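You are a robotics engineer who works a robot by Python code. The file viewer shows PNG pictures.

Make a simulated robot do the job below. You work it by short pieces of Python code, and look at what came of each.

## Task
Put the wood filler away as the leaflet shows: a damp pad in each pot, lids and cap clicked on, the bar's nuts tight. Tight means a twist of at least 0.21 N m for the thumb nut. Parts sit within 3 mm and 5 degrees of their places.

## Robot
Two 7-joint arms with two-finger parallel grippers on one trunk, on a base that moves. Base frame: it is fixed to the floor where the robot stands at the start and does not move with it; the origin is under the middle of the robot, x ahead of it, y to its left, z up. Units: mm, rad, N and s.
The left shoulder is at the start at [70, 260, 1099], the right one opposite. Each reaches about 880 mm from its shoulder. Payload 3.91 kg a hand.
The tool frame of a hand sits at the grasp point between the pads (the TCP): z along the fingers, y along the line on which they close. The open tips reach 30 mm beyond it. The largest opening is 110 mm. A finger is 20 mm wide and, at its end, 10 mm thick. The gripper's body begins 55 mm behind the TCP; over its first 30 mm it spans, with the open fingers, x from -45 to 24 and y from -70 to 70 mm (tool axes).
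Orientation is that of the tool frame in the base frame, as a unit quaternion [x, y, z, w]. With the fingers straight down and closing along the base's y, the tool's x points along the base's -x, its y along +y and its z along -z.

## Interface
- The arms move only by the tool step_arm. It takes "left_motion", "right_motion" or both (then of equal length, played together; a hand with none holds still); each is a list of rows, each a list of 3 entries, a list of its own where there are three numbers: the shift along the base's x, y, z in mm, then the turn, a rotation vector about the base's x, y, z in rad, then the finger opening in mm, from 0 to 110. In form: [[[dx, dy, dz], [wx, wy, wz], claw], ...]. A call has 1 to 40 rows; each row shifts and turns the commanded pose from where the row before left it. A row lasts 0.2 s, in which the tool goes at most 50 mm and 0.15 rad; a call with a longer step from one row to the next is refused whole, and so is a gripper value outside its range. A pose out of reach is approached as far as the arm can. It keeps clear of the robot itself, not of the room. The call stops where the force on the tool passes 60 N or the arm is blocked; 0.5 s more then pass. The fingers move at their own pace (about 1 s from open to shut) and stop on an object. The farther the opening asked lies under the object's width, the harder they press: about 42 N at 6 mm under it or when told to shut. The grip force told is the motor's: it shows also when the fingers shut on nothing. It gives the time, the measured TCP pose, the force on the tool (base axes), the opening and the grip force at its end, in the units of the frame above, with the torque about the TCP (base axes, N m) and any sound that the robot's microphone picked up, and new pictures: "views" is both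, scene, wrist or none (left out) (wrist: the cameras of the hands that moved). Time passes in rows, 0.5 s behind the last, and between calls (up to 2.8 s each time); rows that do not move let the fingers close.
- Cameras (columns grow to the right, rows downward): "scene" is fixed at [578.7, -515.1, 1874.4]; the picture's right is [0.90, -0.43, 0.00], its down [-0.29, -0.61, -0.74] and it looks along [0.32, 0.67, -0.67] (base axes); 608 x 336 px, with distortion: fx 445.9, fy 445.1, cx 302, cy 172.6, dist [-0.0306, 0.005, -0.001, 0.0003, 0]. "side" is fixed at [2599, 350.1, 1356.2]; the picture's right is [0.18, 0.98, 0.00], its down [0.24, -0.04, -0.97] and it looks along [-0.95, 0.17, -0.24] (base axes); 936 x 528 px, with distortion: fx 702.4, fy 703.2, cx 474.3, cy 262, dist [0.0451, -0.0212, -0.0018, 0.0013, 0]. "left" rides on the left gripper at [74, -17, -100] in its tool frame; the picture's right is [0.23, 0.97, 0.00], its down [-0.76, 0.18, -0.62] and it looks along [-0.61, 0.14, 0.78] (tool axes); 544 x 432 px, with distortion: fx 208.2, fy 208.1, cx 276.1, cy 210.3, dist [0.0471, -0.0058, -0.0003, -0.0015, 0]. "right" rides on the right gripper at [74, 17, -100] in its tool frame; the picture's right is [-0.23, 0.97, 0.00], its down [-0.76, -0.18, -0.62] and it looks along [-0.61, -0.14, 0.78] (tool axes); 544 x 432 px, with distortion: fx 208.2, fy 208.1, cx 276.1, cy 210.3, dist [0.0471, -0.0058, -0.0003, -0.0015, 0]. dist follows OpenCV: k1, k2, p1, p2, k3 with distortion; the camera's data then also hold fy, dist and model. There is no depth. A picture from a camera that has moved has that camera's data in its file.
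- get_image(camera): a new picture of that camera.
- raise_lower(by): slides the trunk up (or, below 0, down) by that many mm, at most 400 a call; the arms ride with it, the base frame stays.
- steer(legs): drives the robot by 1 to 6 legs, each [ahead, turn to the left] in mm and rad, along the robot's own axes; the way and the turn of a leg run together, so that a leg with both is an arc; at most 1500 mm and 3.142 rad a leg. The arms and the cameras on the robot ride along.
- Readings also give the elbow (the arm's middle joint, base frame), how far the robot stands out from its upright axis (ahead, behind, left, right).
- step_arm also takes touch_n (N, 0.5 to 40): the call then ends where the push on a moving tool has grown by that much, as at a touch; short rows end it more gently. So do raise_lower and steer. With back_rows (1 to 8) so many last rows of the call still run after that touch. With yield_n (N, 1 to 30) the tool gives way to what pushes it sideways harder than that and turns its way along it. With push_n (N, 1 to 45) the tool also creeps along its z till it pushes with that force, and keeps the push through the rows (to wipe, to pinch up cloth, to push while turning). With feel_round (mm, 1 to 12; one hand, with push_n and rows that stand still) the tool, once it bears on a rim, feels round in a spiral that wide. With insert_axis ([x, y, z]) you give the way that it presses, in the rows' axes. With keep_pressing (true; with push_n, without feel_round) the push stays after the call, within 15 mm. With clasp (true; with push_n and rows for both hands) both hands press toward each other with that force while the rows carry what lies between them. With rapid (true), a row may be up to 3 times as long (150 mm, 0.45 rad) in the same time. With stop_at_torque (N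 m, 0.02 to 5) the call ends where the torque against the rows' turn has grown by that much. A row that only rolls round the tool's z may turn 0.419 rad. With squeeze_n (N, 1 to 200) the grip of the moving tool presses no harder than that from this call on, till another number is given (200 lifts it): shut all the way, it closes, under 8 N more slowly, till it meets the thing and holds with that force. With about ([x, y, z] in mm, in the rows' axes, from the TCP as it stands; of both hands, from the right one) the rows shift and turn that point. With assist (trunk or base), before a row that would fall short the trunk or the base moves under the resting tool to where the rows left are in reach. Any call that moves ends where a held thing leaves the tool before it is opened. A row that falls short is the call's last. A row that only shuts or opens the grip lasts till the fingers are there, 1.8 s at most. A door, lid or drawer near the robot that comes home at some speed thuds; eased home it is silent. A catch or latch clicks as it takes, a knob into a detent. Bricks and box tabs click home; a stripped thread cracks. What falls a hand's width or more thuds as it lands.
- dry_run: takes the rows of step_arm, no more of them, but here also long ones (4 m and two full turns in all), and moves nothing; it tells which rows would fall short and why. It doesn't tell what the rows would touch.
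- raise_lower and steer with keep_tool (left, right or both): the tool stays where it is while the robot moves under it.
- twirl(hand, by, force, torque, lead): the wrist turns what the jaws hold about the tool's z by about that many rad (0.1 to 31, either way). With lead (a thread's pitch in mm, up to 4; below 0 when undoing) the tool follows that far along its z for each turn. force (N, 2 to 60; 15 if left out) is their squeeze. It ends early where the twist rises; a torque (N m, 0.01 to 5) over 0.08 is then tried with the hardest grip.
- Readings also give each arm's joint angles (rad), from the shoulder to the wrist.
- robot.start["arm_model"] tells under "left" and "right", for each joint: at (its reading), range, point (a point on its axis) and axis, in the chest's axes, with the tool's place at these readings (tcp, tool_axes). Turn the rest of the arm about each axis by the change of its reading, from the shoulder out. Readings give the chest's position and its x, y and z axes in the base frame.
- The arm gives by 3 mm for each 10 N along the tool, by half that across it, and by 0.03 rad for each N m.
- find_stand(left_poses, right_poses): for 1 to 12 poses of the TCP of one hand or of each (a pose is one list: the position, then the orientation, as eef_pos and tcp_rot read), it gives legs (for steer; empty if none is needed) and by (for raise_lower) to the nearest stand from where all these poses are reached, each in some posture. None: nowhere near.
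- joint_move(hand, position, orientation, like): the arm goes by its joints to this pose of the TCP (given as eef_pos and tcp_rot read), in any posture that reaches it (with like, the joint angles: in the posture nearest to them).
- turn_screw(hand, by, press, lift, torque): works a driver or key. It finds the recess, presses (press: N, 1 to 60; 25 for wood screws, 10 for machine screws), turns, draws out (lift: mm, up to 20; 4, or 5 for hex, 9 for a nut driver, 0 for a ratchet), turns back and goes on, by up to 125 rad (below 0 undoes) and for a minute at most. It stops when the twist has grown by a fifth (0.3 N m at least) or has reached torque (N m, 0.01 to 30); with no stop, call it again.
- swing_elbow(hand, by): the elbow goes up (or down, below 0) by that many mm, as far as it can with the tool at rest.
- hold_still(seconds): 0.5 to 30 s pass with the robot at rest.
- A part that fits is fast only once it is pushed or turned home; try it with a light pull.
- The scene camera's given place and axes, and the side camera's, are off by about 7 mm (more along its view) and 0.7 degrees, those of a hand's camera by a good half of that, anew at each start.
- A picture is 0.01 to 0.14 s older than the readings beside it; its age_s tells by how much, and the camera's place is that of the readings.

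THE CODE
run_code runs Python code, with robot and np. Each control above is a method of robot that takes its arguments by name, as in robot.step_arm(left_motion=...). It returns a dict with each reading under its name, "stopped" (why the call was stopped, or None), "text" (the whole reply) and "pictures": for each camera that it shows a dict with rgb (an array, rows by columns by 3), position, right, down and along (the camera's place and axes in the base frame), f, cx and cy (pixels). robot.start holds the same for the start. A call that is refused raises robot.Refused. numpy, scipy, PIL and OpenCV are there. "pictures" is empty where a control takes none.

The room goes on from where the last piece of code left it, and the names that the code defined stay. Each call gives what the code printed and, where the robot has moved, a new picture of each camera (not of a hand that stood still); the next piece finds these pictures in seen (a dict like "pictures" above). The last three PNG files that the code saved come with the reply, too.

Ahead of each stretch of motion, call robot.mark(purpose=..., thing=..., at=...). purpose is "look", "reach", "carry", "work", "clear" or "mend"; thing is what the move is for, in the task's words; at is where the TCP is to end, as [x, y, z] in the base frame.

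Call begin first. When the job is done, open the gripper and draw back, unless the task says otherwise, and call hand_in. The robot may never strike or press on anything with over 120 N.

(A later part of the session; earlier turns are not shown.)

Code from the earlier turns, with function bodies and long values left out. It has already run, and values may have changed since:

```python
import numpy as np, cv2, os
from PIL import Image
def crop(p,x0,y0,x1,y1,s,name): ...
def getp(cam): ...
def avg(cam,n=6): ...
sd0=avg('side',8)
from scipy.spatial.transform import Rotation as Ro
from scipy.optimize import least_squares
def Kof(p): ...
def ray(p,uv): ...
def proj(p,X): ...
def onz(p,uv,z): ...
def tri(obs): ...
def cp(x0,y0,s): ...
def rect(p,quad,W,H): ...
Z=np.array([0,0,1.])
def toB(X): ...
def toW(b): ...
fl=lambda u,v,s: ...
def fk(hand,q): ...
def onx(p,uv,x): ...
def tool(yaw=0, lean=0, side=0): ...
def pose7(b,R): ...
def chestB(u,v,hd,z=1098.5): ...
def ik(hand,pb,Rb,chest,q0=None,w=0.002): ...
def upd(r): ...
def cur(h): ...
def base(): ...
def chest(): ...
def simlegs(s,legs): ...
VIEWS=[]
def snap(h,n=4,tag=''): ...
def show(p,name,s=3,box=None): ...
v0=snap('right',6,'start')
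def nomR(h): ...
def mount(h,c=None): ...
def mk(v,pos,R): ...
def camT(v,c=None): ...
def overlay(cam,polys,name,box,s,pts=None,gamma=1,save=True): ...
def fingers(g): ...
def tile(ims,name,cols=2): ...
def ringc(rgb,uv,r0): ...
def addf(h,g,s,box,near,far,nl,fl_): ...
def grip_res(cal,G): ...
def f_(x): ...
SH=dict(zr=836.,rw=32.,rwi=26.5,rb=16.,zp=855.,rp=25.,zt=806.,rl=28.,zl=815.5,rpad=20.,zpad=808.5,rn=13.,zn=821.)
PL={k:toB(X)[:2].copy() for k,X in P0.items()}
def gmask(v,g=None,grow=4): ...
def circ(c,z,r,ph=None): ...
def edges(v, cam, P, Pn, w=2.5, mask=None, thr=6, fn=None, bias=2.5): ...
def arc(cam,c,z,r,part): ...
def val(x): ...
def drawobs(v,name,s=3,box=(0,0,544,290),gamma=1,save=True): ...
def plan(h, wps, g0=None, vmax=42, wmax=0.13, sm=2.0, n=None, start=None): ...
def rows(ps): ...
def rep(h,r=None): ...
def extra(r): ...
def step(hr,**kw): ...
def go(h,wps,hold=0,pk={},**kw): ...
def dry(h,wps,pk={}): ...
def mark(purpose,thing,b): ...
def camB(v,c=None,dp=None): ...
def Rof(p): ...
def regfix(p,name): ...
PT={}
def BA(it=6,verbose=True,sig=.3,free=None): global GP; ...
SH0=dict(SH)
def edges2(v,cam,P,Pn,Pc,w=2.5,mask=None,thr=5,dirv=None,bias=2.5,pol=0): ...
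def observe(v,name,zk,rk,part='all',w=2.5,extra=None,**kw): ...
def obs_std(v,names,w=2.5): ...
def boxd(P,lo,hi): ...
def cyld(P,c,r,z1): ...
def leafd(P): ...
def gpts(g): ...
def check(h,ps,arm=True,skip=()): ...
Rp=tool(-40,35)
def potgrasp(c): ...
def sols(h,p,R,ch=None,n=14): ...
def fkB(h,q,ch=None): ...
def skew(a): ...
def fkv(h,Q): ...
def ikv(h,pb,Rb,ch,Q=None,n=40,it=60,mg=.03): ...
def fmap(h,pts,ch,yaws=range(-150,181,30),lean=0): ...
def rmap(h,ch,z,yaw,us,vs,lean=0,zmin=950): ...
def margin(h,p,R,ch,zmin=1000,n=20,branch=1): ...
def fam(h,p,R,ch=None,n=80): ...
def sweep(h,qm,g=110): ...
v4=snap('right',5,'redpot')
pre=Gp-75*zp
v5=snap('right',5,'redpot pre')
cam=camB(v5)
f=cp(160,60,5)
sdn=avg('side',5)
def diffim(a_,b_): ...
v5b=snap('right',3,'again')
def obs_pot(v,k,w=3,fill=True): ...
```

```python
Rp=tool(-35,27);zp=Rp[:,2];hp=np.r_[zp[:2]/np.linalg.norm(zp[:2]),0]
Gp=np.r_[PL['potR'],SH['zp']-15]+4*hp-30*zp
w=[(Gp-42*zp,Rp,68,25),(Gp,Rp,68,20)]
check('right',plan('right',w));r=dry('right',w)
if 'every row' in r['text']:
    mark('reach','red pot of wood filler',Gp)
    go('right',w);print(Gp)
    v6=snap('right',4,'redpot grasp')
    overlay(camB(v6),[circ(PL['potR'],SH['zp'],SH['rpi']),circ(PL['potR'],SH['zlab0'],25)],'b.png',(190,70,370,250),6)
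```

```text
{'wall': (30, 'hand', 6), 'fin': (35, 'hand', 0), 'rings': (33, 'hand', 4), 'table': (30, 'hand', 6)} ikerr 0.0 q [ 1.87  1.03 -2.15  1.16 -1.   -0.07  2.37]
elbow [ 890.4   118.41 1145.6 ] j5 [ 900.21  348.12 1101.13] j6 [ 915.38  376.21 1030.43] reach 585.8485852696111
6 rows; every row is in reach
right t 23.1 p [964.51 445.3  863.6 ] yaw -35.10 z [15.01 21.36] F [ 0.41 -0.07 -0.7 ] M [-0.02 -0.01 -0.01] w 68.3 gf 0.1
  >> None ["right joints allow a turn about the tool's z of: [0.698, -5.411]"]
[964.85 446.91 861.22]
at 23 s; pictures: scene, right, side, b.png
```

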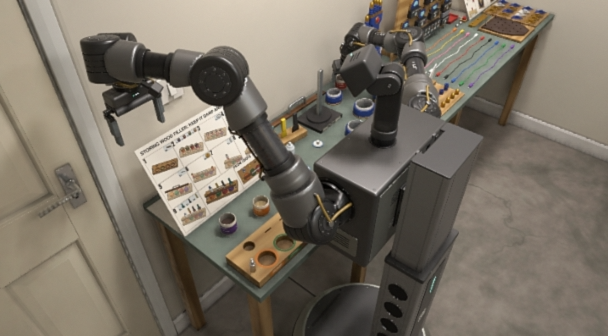

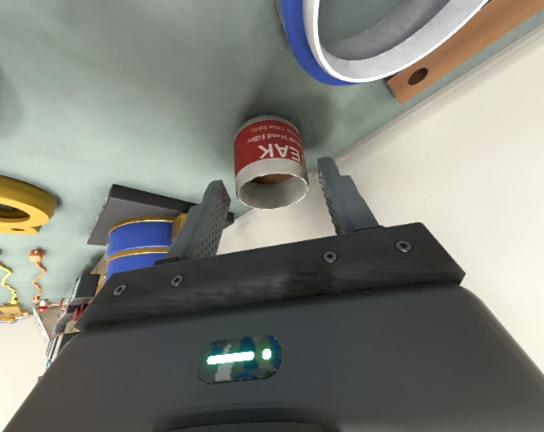

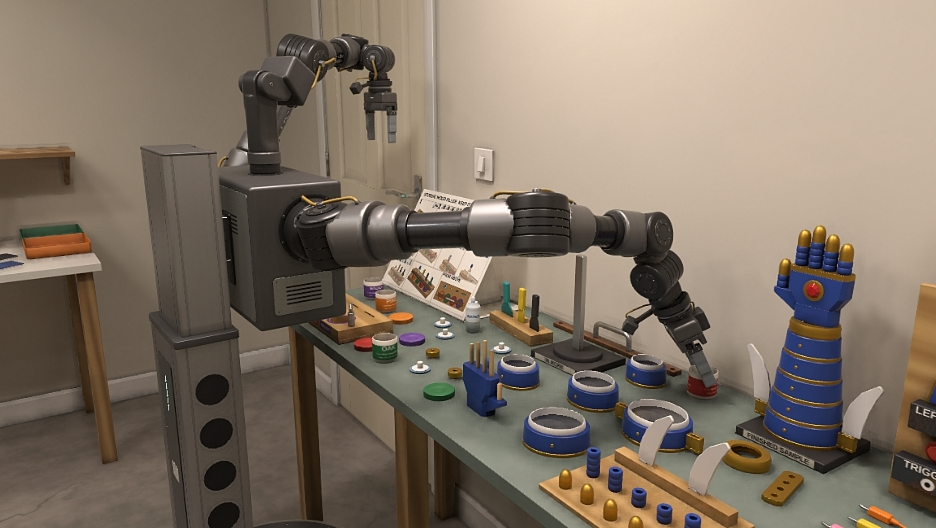

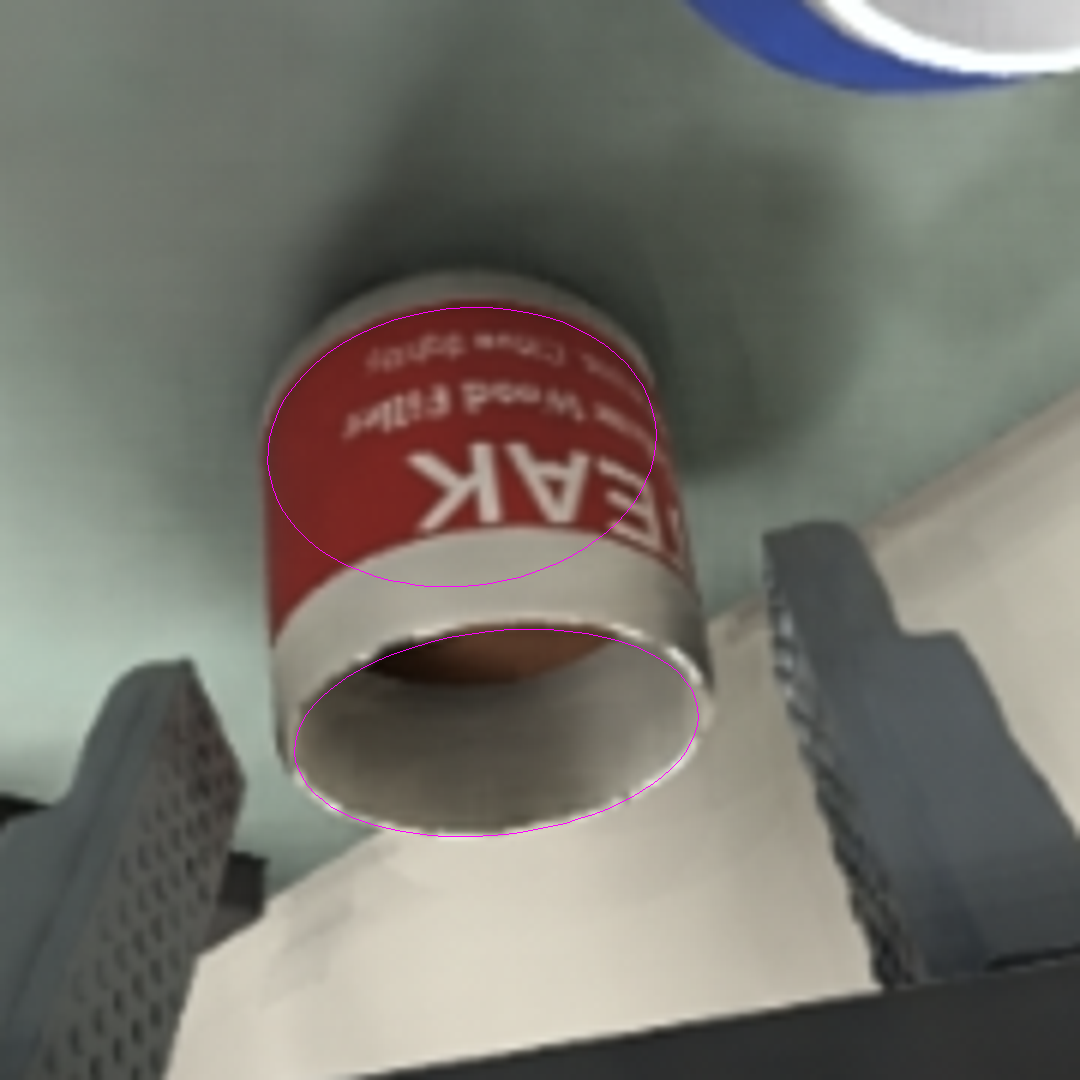

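```python
for i in range(2):
    obs_pot(v6,'potR',2.5);observe(v6,'potR','zp','rpi','far',w=2,dirv=(1,1,1))
    for k in('potG','potP'): obs_pot(v0,k,1.5,fill=False)
    BA(verbose=(lambda k:k[0] in('cal','sh') or k==('pl','potR')) if i else False)
def grip(h,w,**kw): return step({h:[[[0,0,0],[0,0,0],w]]},**kw)
grip('right',0,squeeze_n=22)
v7=snap('right',4,'redpot held')
overlay(camB(v7),[circ(PL['potR'],SH['zp'],SH['rpi']),circ(PL['potR'],SH['zlab0'],SH['rp'])],'b.png',(190,70,370,250),6)
```

```text
('cal', 'right') [  0.82   3.14  -3.27 -11.27   6.36  -3.91] +- [0.44 0.28 0.79 1.16 1.97 1.47]
('sh', 'zr') [829.92] +- [0.95]
('sh', 'rwi') [26.34] +- [0.09]
('sh', 'rw') [33.23] +- [0.09]
('sh', 'rb') [17.87] +- [0.1]
('sh', 'zp') [847.61] +- [0.72]
('sh', 'rp') [25.96] +- [0.08]
('sh', 'zl') [807.49] +- [0.97]
('sh', 'rl') [30.62] +- [0.1]
('sh', 'zt') [801.07] +- [1.04]
('sh', 'zpad') [804.89] +- [1.53]
('sh', 'rpw') [17.2] +- [0.1]
('sh', 'zn') [813.03] +- [1.05]
('sh', 'rn') [14.23] +- [0.22]
('pl', 'potR') [971.82 456.54] +- [0.65 0.67]
('sh', 'rpi') [23.68] +- [0.11]
('sh', 'zlab') [837.45] +- [0.79]
('sh', 'zlab0') [805.46] +- [0.88]
('sh', 'zfill') [824.49] +- [0.77]
('cal', 'left') [-0.82 -2.64 -2.07 -5.01 -8.22 -7.3 ] +- [0.46 0.29 0.79 1.36 2.53 1.66]
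right t 24.5 p [964.23 445.42 863.5 ] yaw -35.10 z [15.01 21.36] F [ 0.07  1.39 -0.4 ] M [-0.   -0.01  0.02] w 50.8 gf 19.9
  >> None ["right joints allow a turn about the tool's z of: [0.698, -5.411]"]
at 24 s; pictures: scene, right, side, b.png
```

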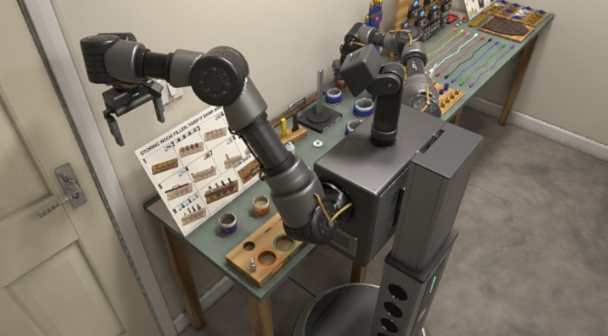

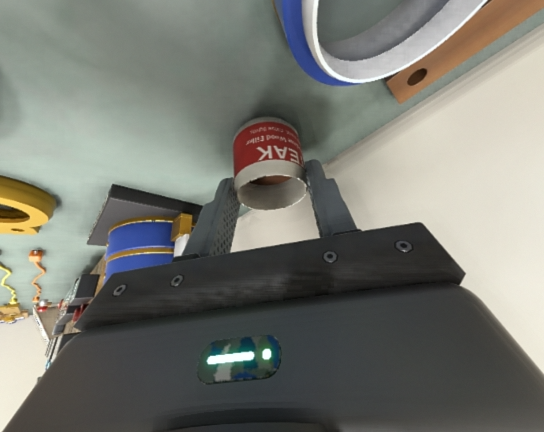

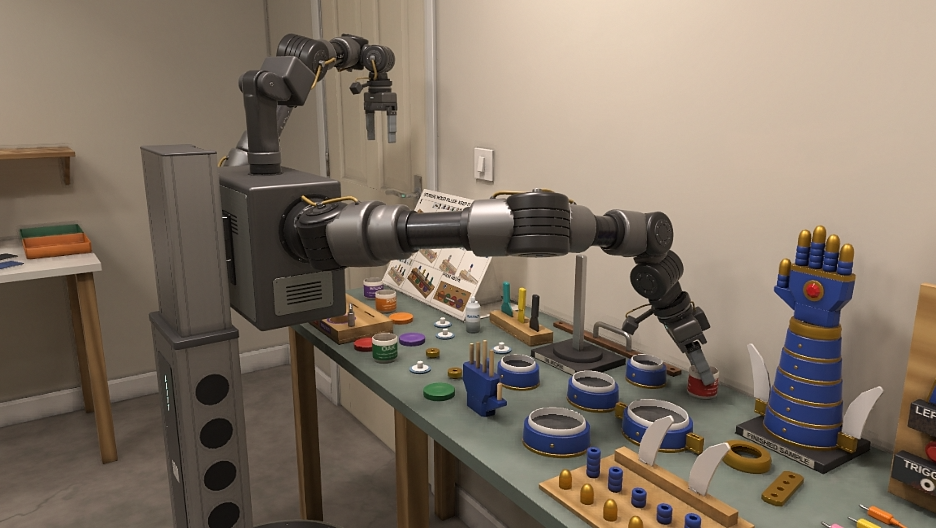

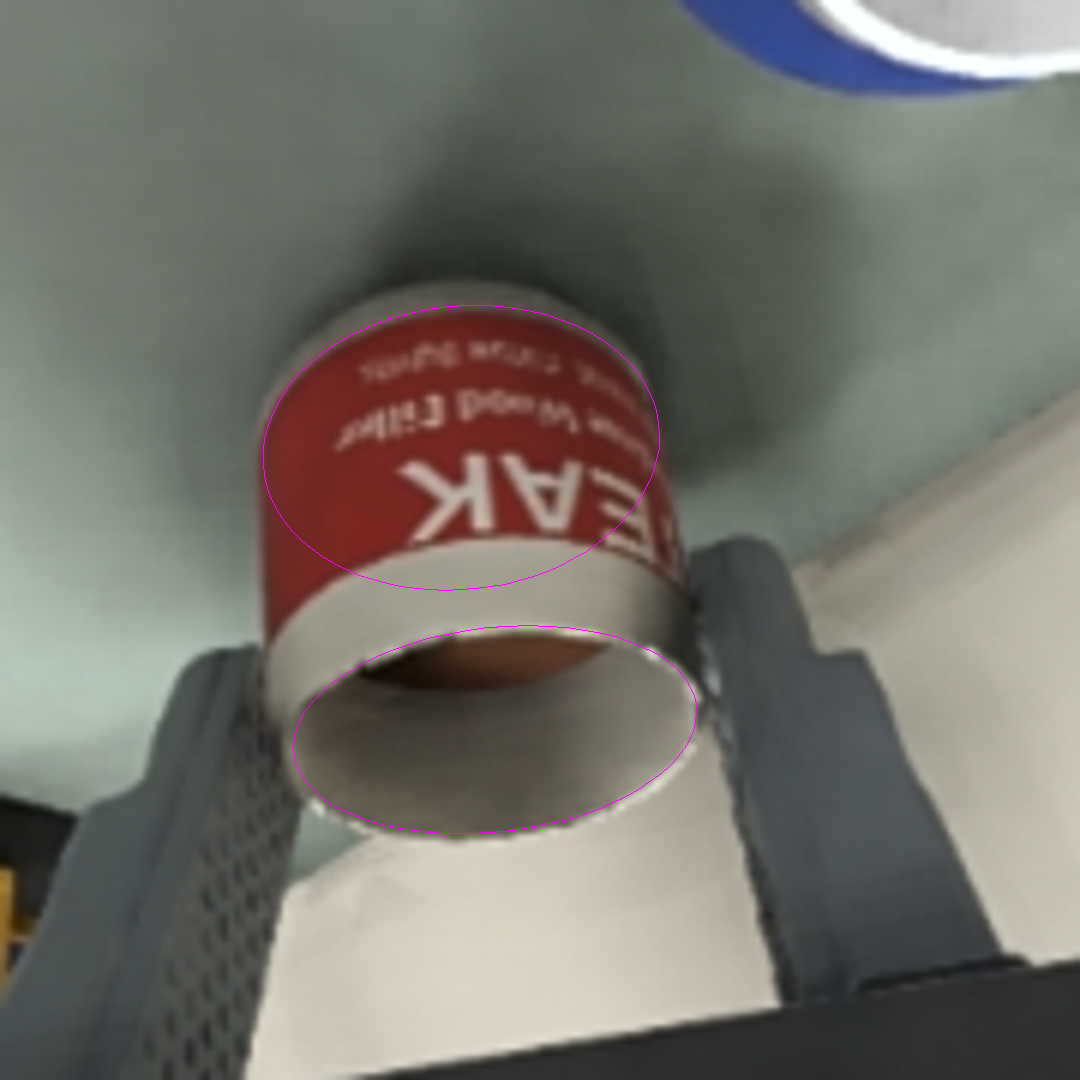

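```python
HOLD=dict(R=cur('right')[1].copy(),p=cur('right')[0].copy())
mark('carry','red pot of wood filler',[209,35,875])
r=upd(robot.raise_lower(by=220));extra(r);rep('right');print(chest()[0])
def rel2now(p,R,st):
    c1,R1=chestB(*st,chest()[0][2]);c0,R0=chest();return c0+R0@R1.T@(np.array(p,float)-c1),R0@R1.T@R
STAND=(335,-405,125)
pc,Rc_=rel2now([225,25,985],tool(65,27),STAND);print(pc)
w=[([800,235,1070],tool(-10,27),0),(pc,Rc_,0)]
check('right',plan('right',w));r=dry('right',w)
v8=snap('right',4,'redpot lifted');show(v8,'a.png',6,(190,70,370,250))
```

```text
right t 27.7 p [ 963.5   445.75 1082.8 ] yaw -35.01 z [14.97 21.49] F [-0.47  0.43 -1.1 ] M [-0.01 -0.02 -0.02] w 50.8 gf 20.0
[ 328.25 -180.52 1316.9 ]
[472.82 238.93 984.79]
{'wall': (45, 'hand', 0)} ikerr 0.0 q [ 1.61  0.5  -2.06  2.38 -1.03 -0.76  2.77]
elbow [ 735.08  246.03 1314.43] j5 [ 524.76  191.94 1226.8 ] j6 [ 518.08  165.58 1154.15] reach 321.6762067632333
17 rows; every row is in reach
at 28 s; pictures: scene, right, left, side, a.png
```

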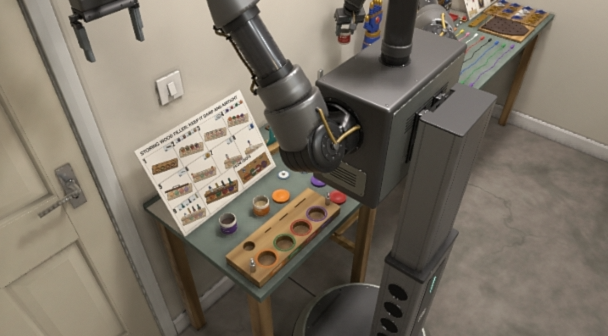

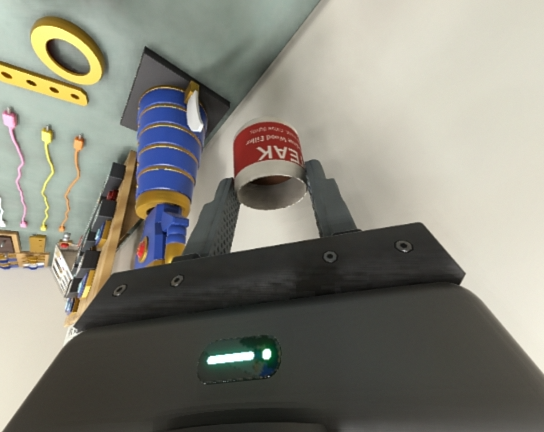

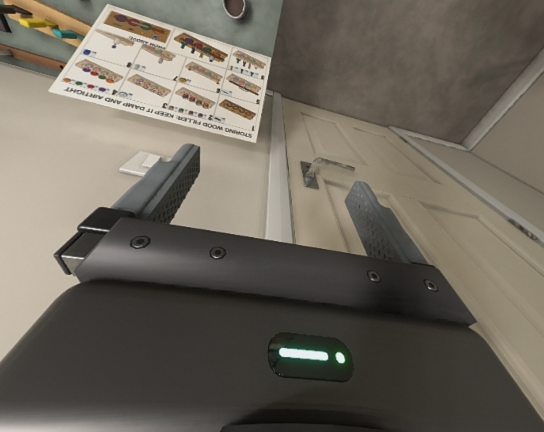

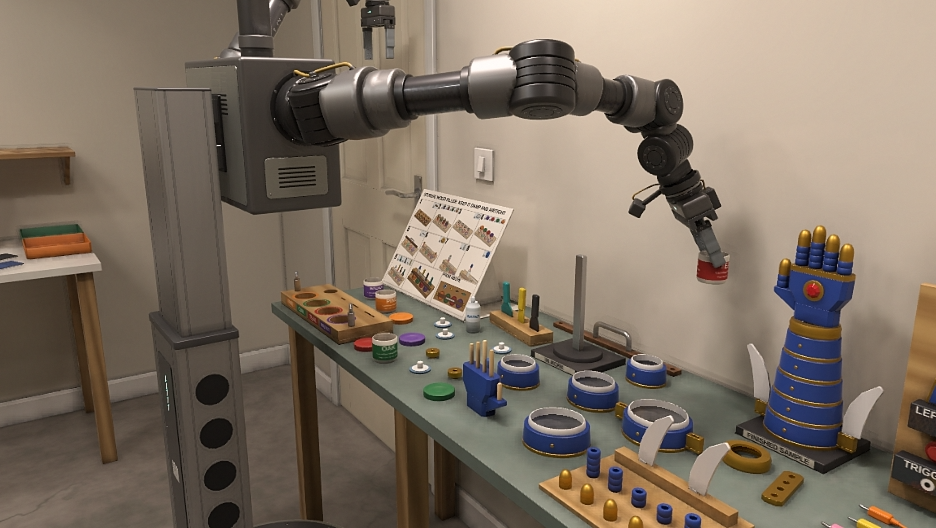

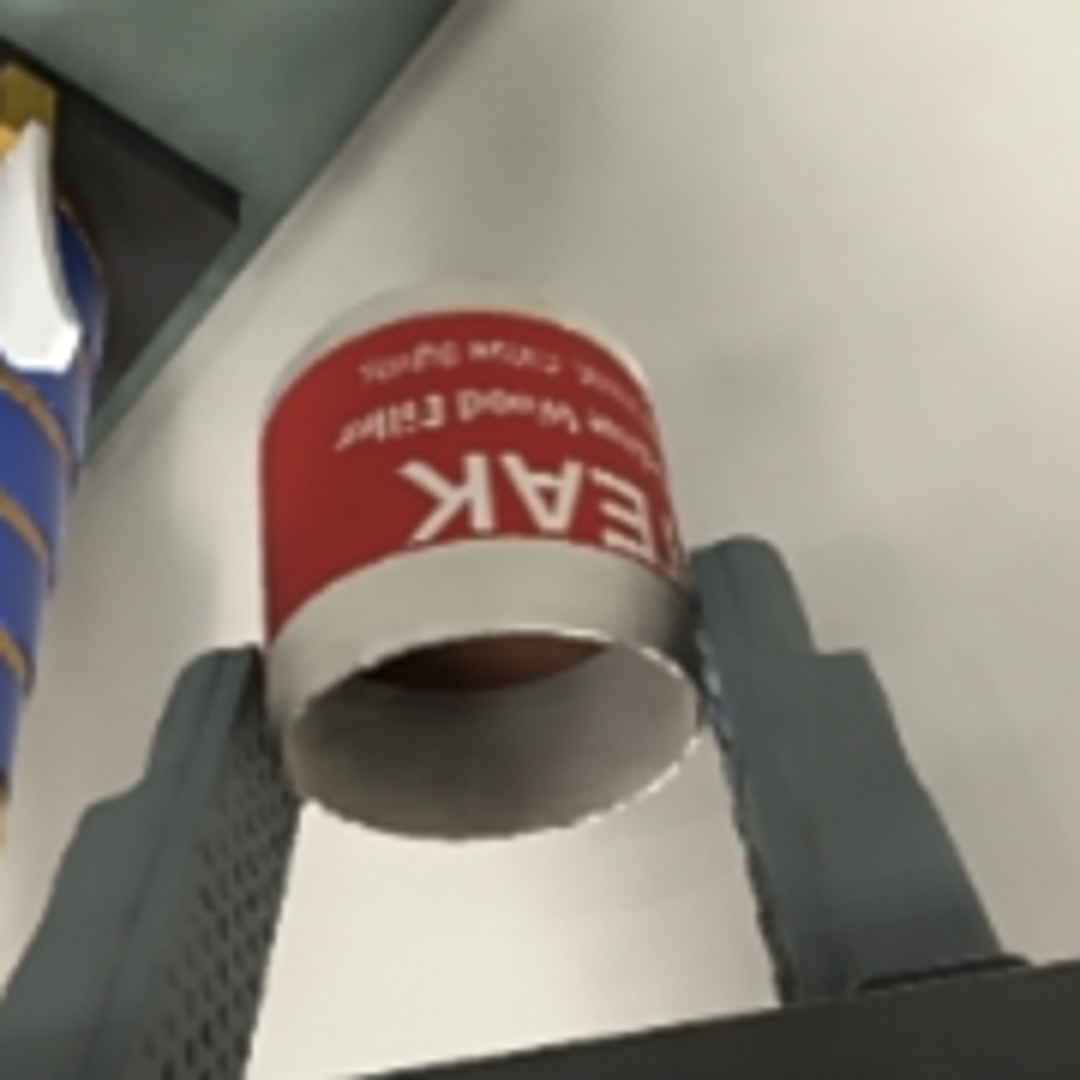

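```python
v9=snap('left',8,'leaflet')
cl=camB(v9);q=[onz(cl,(256,142),1064),onz(cl,(48,91),1064),onz(cl,(108,4),804),onz(cl,(265,37),804)];print(q)
Image.fromarray(rect(v9,proj(cl,q),1400,1000)).save('a.png')
go('right',w,pk=dict(vmax=40,sm=3))
v10=snap('right',4,'carry')
b0=base();c0=chest()[0];hd=np.degrees(np.arctan2(chest()[1][1,0],chest()[1][0,0]));print(c0,hd)
r=upd(robot.steer(legs=[[-225,0],[0,float(np.radians(125-hd))]]));extra(r);rep('right');print(chest()[0],np.degrees(np.arctan2(chest()[1][1,0],chest()[1][0,0])))
v11=snap('right',5,'over rack')
```

```text
[array([ -40.35,  445.35, 1064.  ]), array([ 377.86,  458.25, 1064.  ]), array([380.  , 308.56, 804.  ]), array([ -9.32, 259.22, 804.  ])]
right t 32.0 p [474.21 235.81 986.2 ] yaw 31.46 z [-13.51  21.95] F [-0.2  -0.46 -0.6 ] M [ 0.01 -0.02  0.01] w 50.8 gf 19.6
  >> None ["right joints allow a turn about the tool's z of: [0.175, -5.76]"]
[ 328.73 -179.2  1319.6 ] 91.63749358500937
right t 35.8 p [228.22  22.85 986.2 ] yaw 65.11 z [-23.26  10.59] F [-0.09  0.04 -0.9 ] M [-0.04 -0.   -0.03] w 50.8 gf 19.6
[ 333.87 -405.89 1320.6 ] 124.84365994320963
at 36 s; pictures: scene, right, left, side, a.png
```

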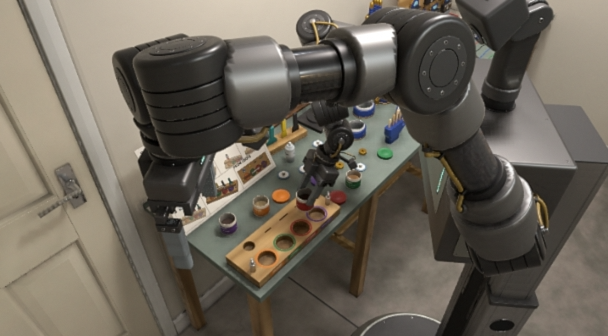

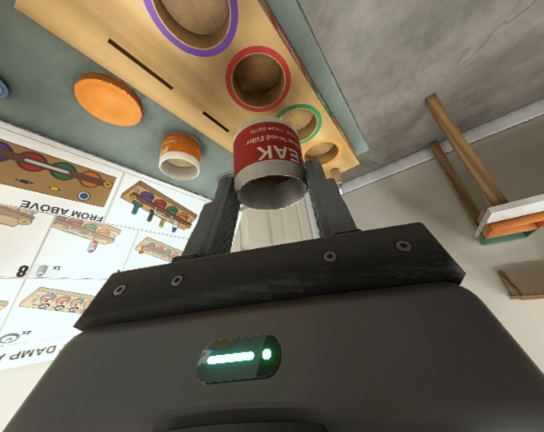

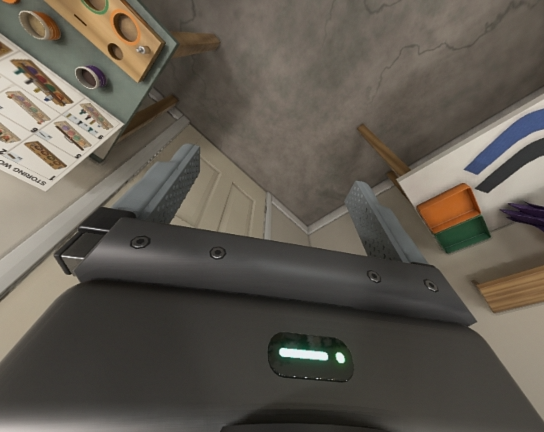

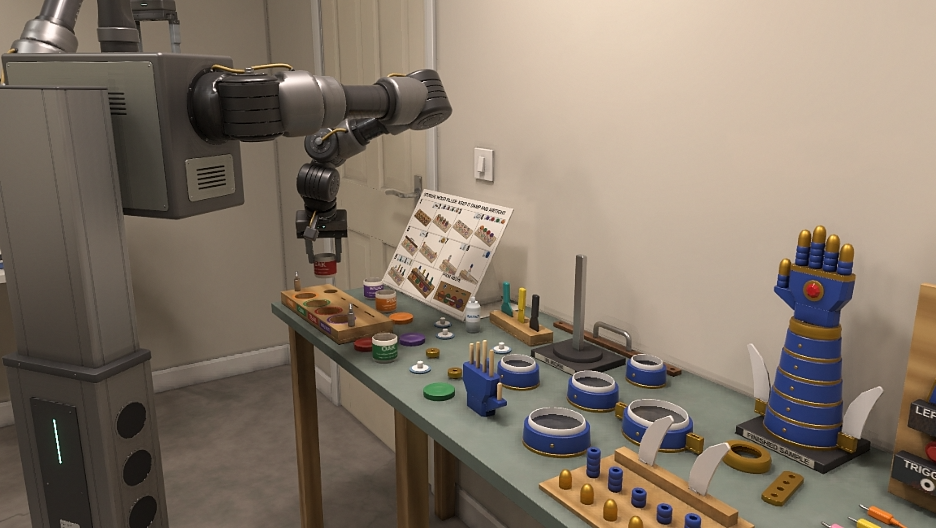

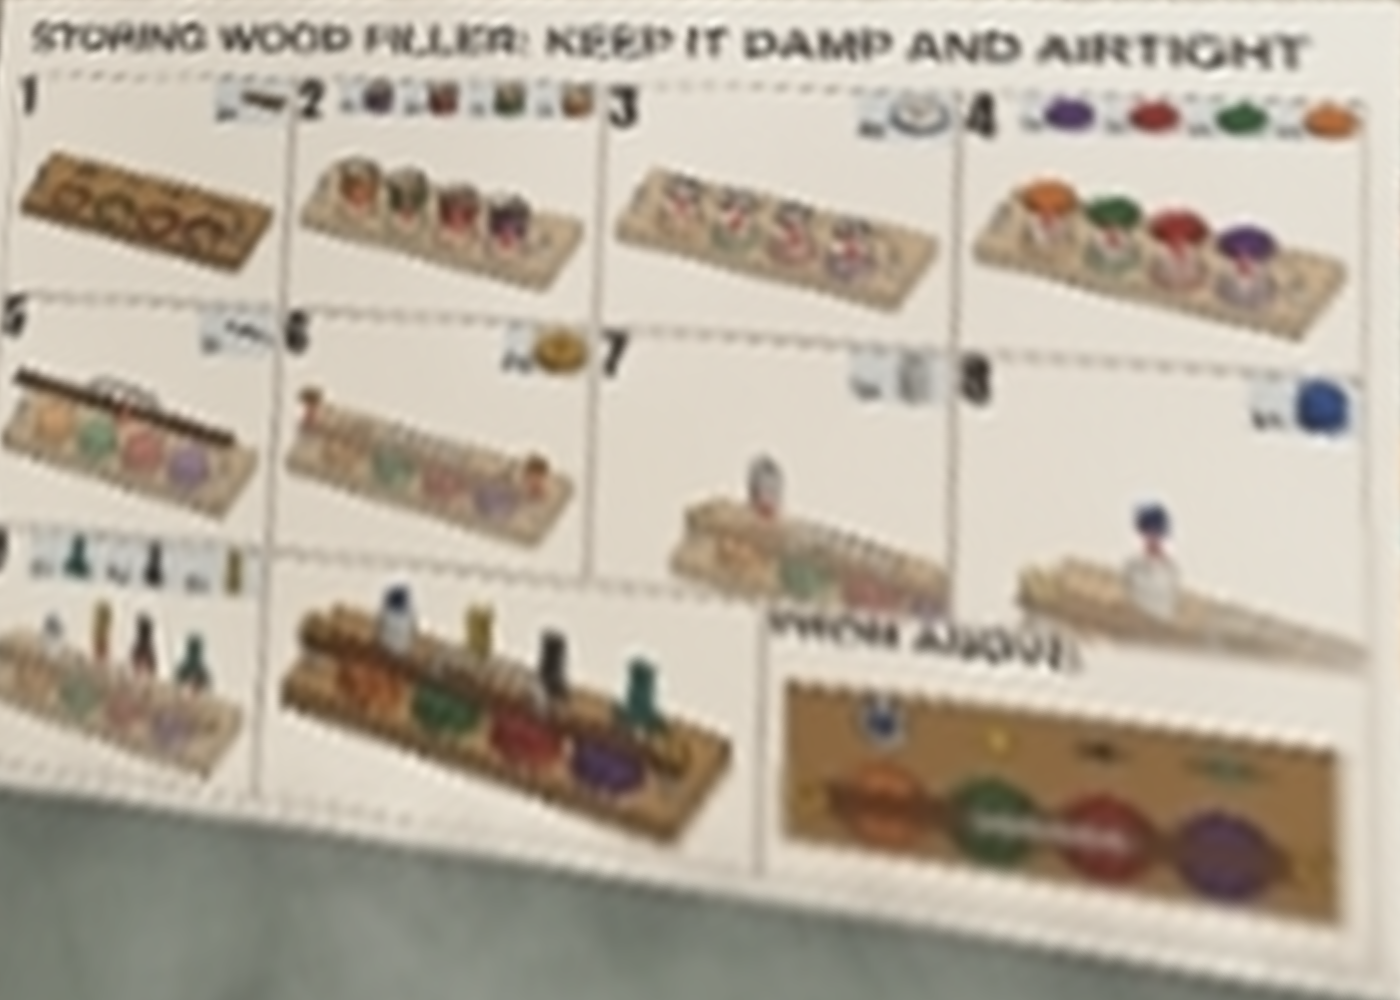

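```python
def heldcam(v,t,R):
    # camera expressed in an object frame (origin t, axes R in tool axes)
    c=camT(v);return mk(v,R.T@(c['position']-t),R.T@Rof(c))
def fit_held(v,circs,t0,R0,w=(4,2.5,1.5),ys=.25,ts=(3,3),ps=10,verbose=True):
    # circs: (z,r,part,dirv) in the object frame (z up)
    x=np.zeros(5);m=gmask(v,grow=2)
    def pose(x): return t0+x[:3],R0@Ro.from_rotvec([x[3]/57.3,x[4]/57.3,0]).as_matrix()
    for w_ in w:
        cam=heldcam(v,*pose(x));ob=[]
        for z,r,part,dv in circs:
            ph=arc(cam,(0,0),z,r,part)
            if len(ph)<3: continue
            I,uv,n=edges2(v,cam,circ((0,0),z,r,ph),circ((0,0),z,r,ph+.01),[0,0,z],w_,m,dirv=dv)
            if len(I)>4: ob.append((z,r,ph[I],uv,n))
        def res(x):
            cam=heldcam(v,*pose(x));t,R=pose(x)
            return np.concatenate([((proj(cam,circ((0,0),z,r,ph))-uv)*n).sum(1)/.3*min(1,np.sqrt(15/len(ph))) for z,r,ph,uv,n in ob]+[[t[1]/ys,x[3]/ts[0],x[4]/ts[1]],x[:3]/ps])
        s=least_squares(res,x,loss='soft_l1',f_scale=.7);x=s.x
    t,R=pose(x)
    if verbose: print('held t',t,'up',R[:,2].round(3),'dx',x,'+-',np.sqrt(np.diag(np.linalg.inv(s.jac.T@s.jac))),'rms',np.sqrt(np.mean(s.fun**2)).round(2))
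    v['_held']=(heldcam(v,t,R),[circ((0,0),z,r) for z,r,_,_ in circs],np.vstack([o[3] for o in ob]))
    return t,R
def draw_held(v,name,box=(190,70,370,250),s=5,save=True,gamma=1):
    cam,polys,pts=v['_held'];return overlay(cam,polys,name,box,s,pts,gamma,save)
def maskheld(v,t,R,zs,r,grow=4):
    cam=heldcam(v,t,R);m=np.zeros((432,544),np.uint8)
    cv2.fillConvexPoly(m,cv2.convexHull(np.round(proj(cam,np.vstack([circ((0,0),z,r) for z in zs]))).astype(np.int32)),1)
    v['xm']=cv2.dilate(m,np.ones((2*grow+1,)*2,np.uint8))
PD={'R':((-.5,-1,-1),(0,1,1),(.3,1,1)),'G':((-1,-.6,-1),(1,.3,1),(-.4,.2,1)),'P':((-.7,-1,-.5),(.5,1,.1),(.7,1,1)),'O':((0,-.6,-1),(-.3,.4,1),(-1,-.5,.5))}
def potcircs(c):
    z0=SH['zp'];return [(0,SH['rpi'],'near',(1,1,1)),(0,SH['rpi'],'far',(1,1,1)),(SH['zlab']-z0,SH['rp'],'near',PD[c][0]),(SH['zlab0']-z0,SH['rp'],'near',PD[c][1])]
def objinit(v,c,z):
    R=v['tR'];h=-R[:,1].copy();h[2]=0;h/=np.linalg.norm(h);Ro_=np.array([np.cross(h,Z),h,Z]).T
    return R.T@(np.r_[c[:2],z]-v['tp']),R.T@Ro_
t0,R0=objinit(v7,PL['potR'],SH['zp']);print(t0,R0[:,2])
for v in (v7,v10,v11):
    tH,RH=fit_held(v,potcircs('R'),t0,R0);maskheld(v,tH,RH,(0,-47),26.5)
for i in range(2):
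    obs_std(v11,['wP','wR','wG','wO','lidO'],3 if i==0 else 2);obs_pot(v11,'potO',2)
    obs_std(v10,['pad1','pad2','pad3','lidO','lidP'],2.5)
    BA(verbose=(lambda k:k[0] in('cal','sh','pl') or k==('dp',v11['id'])) if i else False)
tile([drawobs(v11,'',4,(50,0,400,200),save=False),drawobs(v10,'',2.6,(0,0,544,280),save=False)],'a.png',1)
draw_held(v11,'b.png')
```

```text
[-4.75  0.19 20.28] [-0.46  0.   -0.89]
held t [-5.11 -0.46 19.76] up [-0.45 -0.   -0.89] dx [-0.36 -0.65 -0.52 -0.2   0.12] +- [0.09 0.07 0.2  0.16 0.12] rms 0.51
held t [-5.04 -0.4  19.79] up [-0.45 -0.01 -0.89] dx [-0.29 -0.59 -0.49 -0.27  0.12] +- [0.09 0.07 0.21 0.17 0.13] rms 0.6
held t [-5.04 -0.5  19.76] up [-0.45 -0.01 -0.89] dx [-0.3  -0.69 -0.52 -0.34  0.11] +- [0.1  0.08 0.21 0.17 0.13] rms 0.61
('cal', 'right') [  2.06   3.32  -5.01 -11.76   4.    -4.35] +- [0.32 0.22 0.56 0.9  1.24 1.15]
('pl', 'wO') [57.02 33.78] +- [0.68 0.56]
('sh', 'zr') [831.11] +- [0.66]
('sh', 'rwi') [26.5] +- [0.07]
('pl', 'wG') [132.5   34.28] +- [0.53 0.49]
('sh', 'rw') [33.36] +- [0.07]
('pl', 'wR') [207.67  34.79] +- [0.43 0.45]
('pl', 'wP') [282.77  35.33] +- [0.36 0.44]
('pl', 'wB') [ 54.47 103.81] +- [0.66 0.56]
('sh', 'rb') [17.92] +- [0.1]
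('pl', 'potG') [489.48  43.33] +- [0.41 0.48]
('sh', 'zp') [849.07] +- [0.58]
('sh', 'rp') [25.96] +- [0.07]
('pl', 'potP') [ 75.48 218.1 ] +- [0.68 0.61]
('pl', 'lidO') [284.49 189.64] +- [0.44 0.52]
('sh', 'zl') [808.82] +- [0.68]
('sh', 'rl') [30.45] +- [0.08]
('sh', 'zt') [801.21] +- [0.69]
('pl', 'lidG') [699.54  49.15] +- [0.71 0.66]
('pl', 'lidR') [402.72  43.91] +- [0.39 0.47]
('pl', 'lidP') [427.81 141.8 ] +- [0.4 0.5]
('pl', 'pad1') [370.81 256.51] +- [0.48 0.63]
('sh', 'zpad') [805.23] +- [0.8]
('sh', 'rpw') [17.08] +- [0.06]
('pl', 'pad2') [441.34 220.17] +- [0.41 0.58]
('pl', 'pad3') [584.5  275.46] +- [0.58 0.73]
('pl', 'pad4') [579.88  75.8 ] +- [0.55 0.57]
('pl', 'nut1') [533.06 132.92] +- [0.56 0.57]
('sh', 'zn') [814.25] +- [0.87]
('sh', 'rn') [14.24] +- [0.21]
('pl', 'nut2') [650.67 114.86] +- [0.76 0.64]
('pl', 'potO') [196.14 194.3 ] +- [0.5  0.56]
('pl', 'potR') [970.35 455.13] +- [0.52 0.54]
('sh', 'rpi') [23.65] +- [0.08]
('sh', 'zlab') [838.94] +- [0.62]
('sh', 'zlab0') [807.15] +- [0.69]
('sh', 'zfill') [826.] +- [0.62]
('dp', 13) [0.7  0.03 0.23 0.35 1.23 0.51] +- [0.37 0.35 0.3  1.06 1.09 0.88]
('cal', 'left') [  0.37  -2.85  -3.79  -4.93 -10.47  -7.22] +- [0.35 0.27 0.57 1.28 2.2  1.59]
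at 36 s; pictures: a.png, b.png
```

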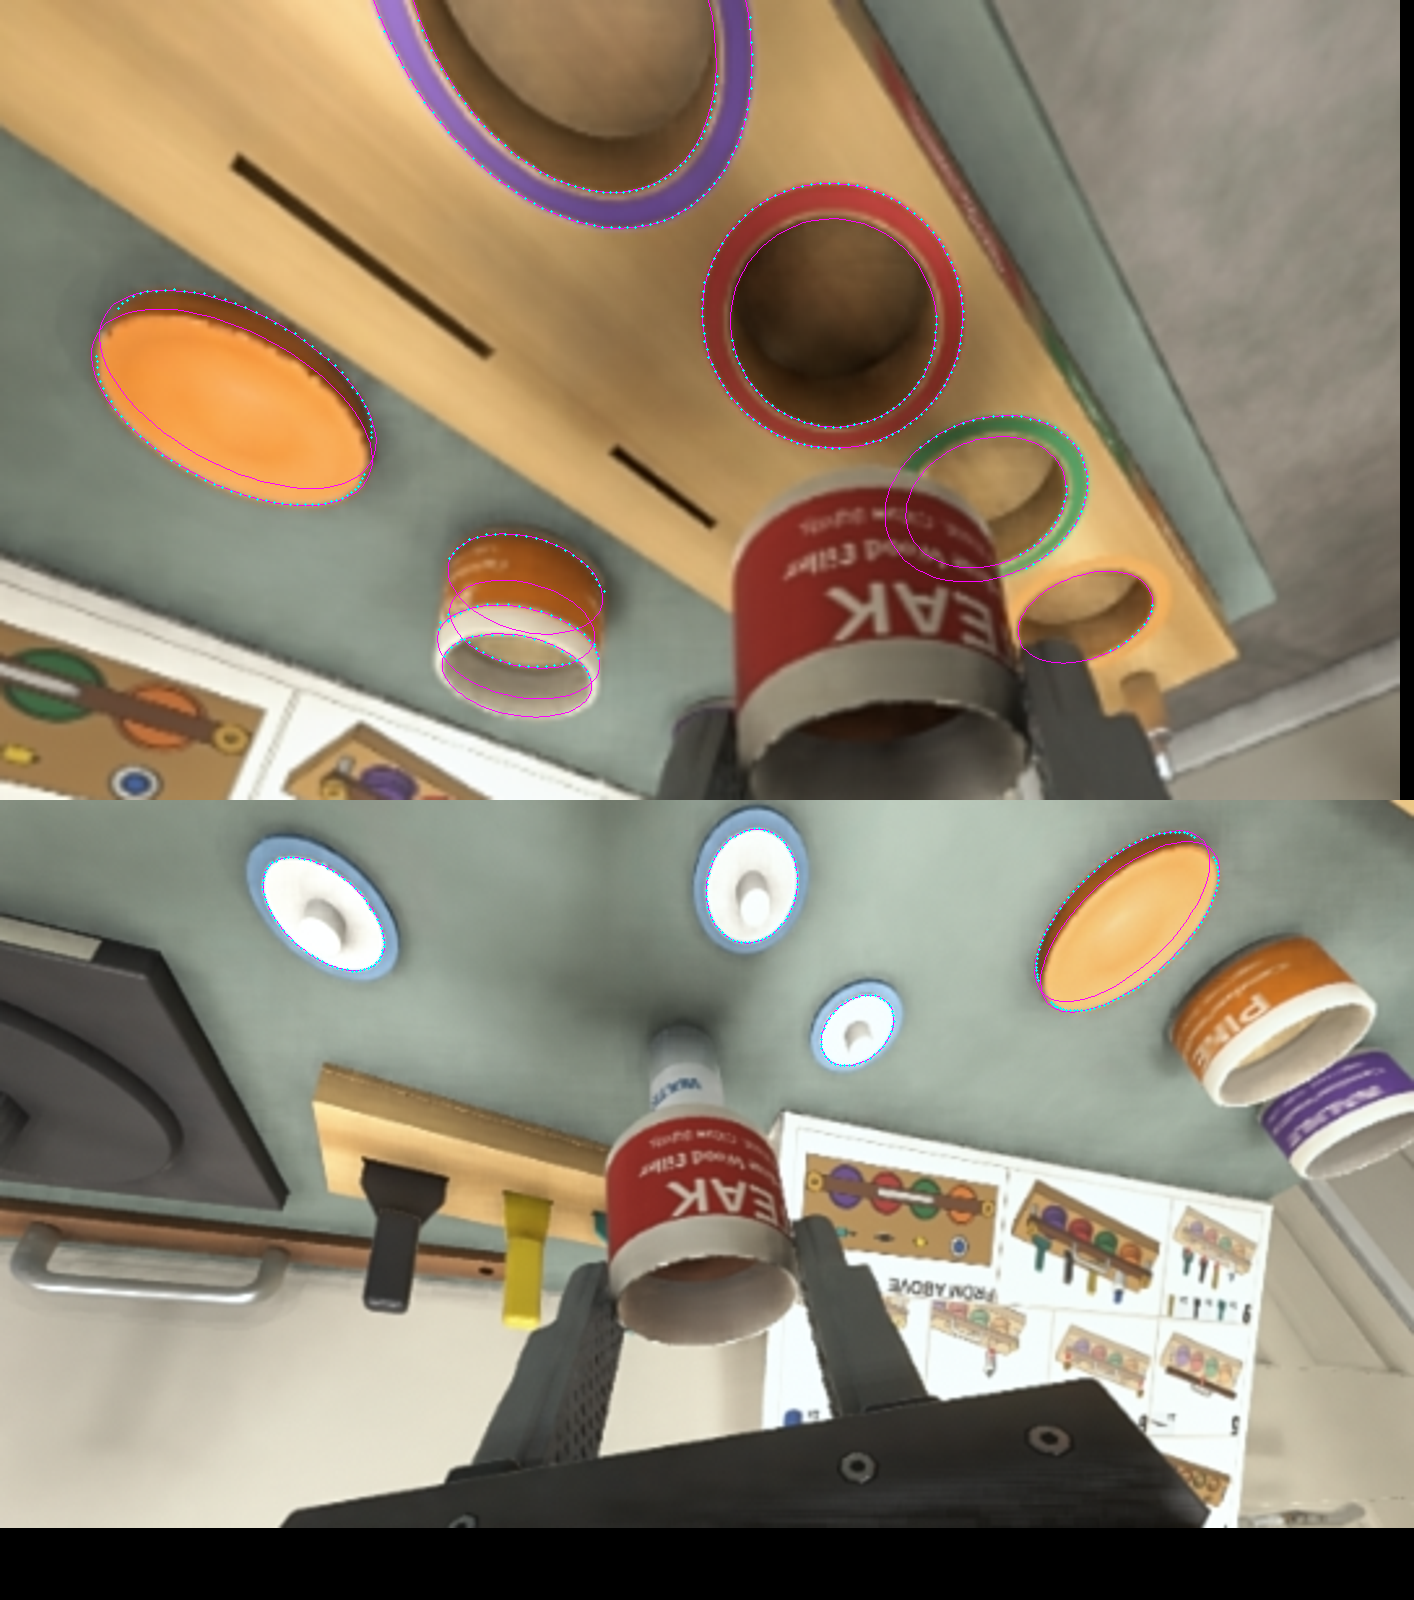

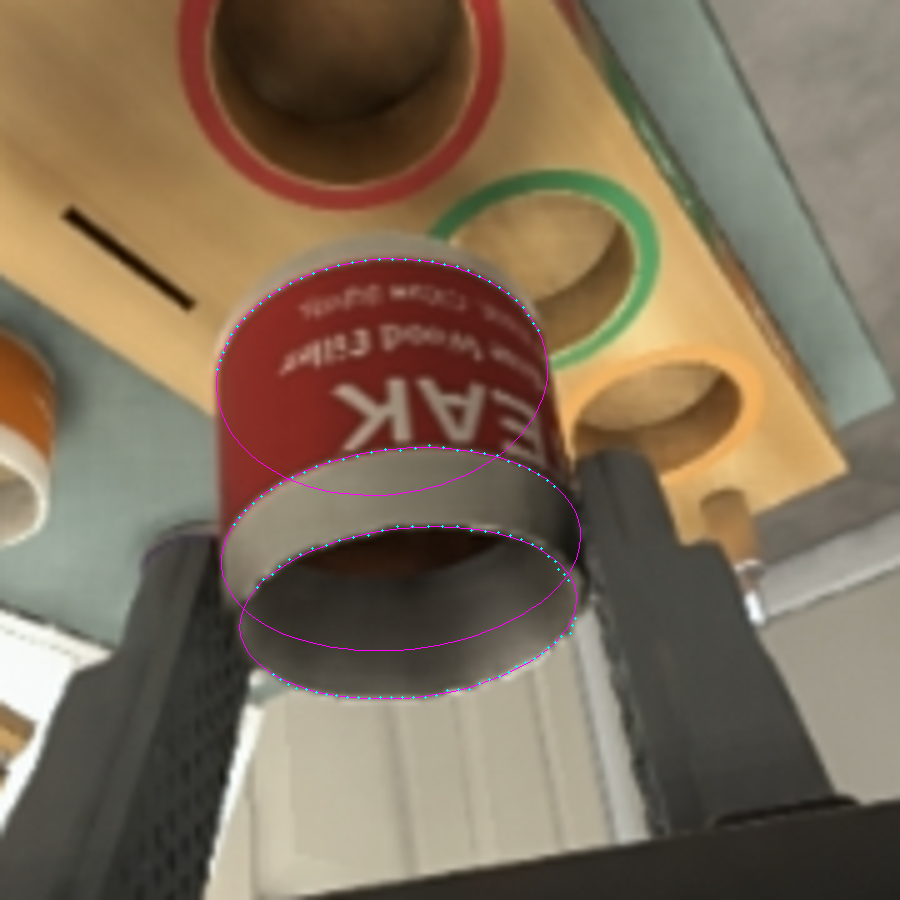

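```python
def place_pose(tH,RH,X,Rt):
    # tool pose near Rt that holds the object upright with its origin at X
    up=Rt@RH[:,2];ax=np.cross(up,Z);R=Ro.from_rotvec(ax/ (np.linalg.norm(ax)+1e-12)*np.arcsin(min(1,np.linalg.norm(ax)))).as_matrix()@Rt
    return np.array(X,float)-R@tH,R
HP=47.5
tH,RH=fit_held(v11,potcircs('R'),t0,R0)
pt,Rt=place_pose(tH,RH,np.r_[PL['wR'],SH['zr']+HP+9],tool(72,27));print(pt)
w=[(pt+[0,0,30],Rt,0,30),(pt,Rt,0,15)]
r=dry('right',w)
if 'every row' in r['text']:
    go('right',w,hold=1)
    v12=snap('right',4,'hover red')
    tH,RH=fit_held(v12,potcircs('R'),t0,R0);maskheld(v12,tH,RH,(0,-47),26.5,grow=3)
    obs_std(v12,['wP','wR','lidO'],3)
    drawobs(v12,'a.png',4,(100,0,440,240))
```

```text
held t [-3.91 -0.15 17.51] up [-0.45 -0.01 -0.89] dx [ 0.84 -0.34 -2.77 -0.36  0.18] +- [0.1  0.08 0.21 0.17 0.13] rms 0.6
[218.45  31.04 901.46]
6 rows; every row is in reach
right t 37.3 p [217.98  32.77 901.2 ] yaw 72.17 z [-24.75   8.25] F [ 0.06 -0.36 -0.5 ] M [-0.01  0.01  0.01] w 50.8 gf 19.6
  >> None ["right joints allow a turn about the tool's z of: [0.873, -5.236]"]
held t [-3.94 -0.09 17.65] up [-0.45 -0.   -0.89] dx [ 0.8  -0.28 -2.62 -0.21  0.24] +- [0.1  0.08 0.21 0.18 0.13] rms 0.53
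at 37 s; pictures: scene, right, side, a.png
```

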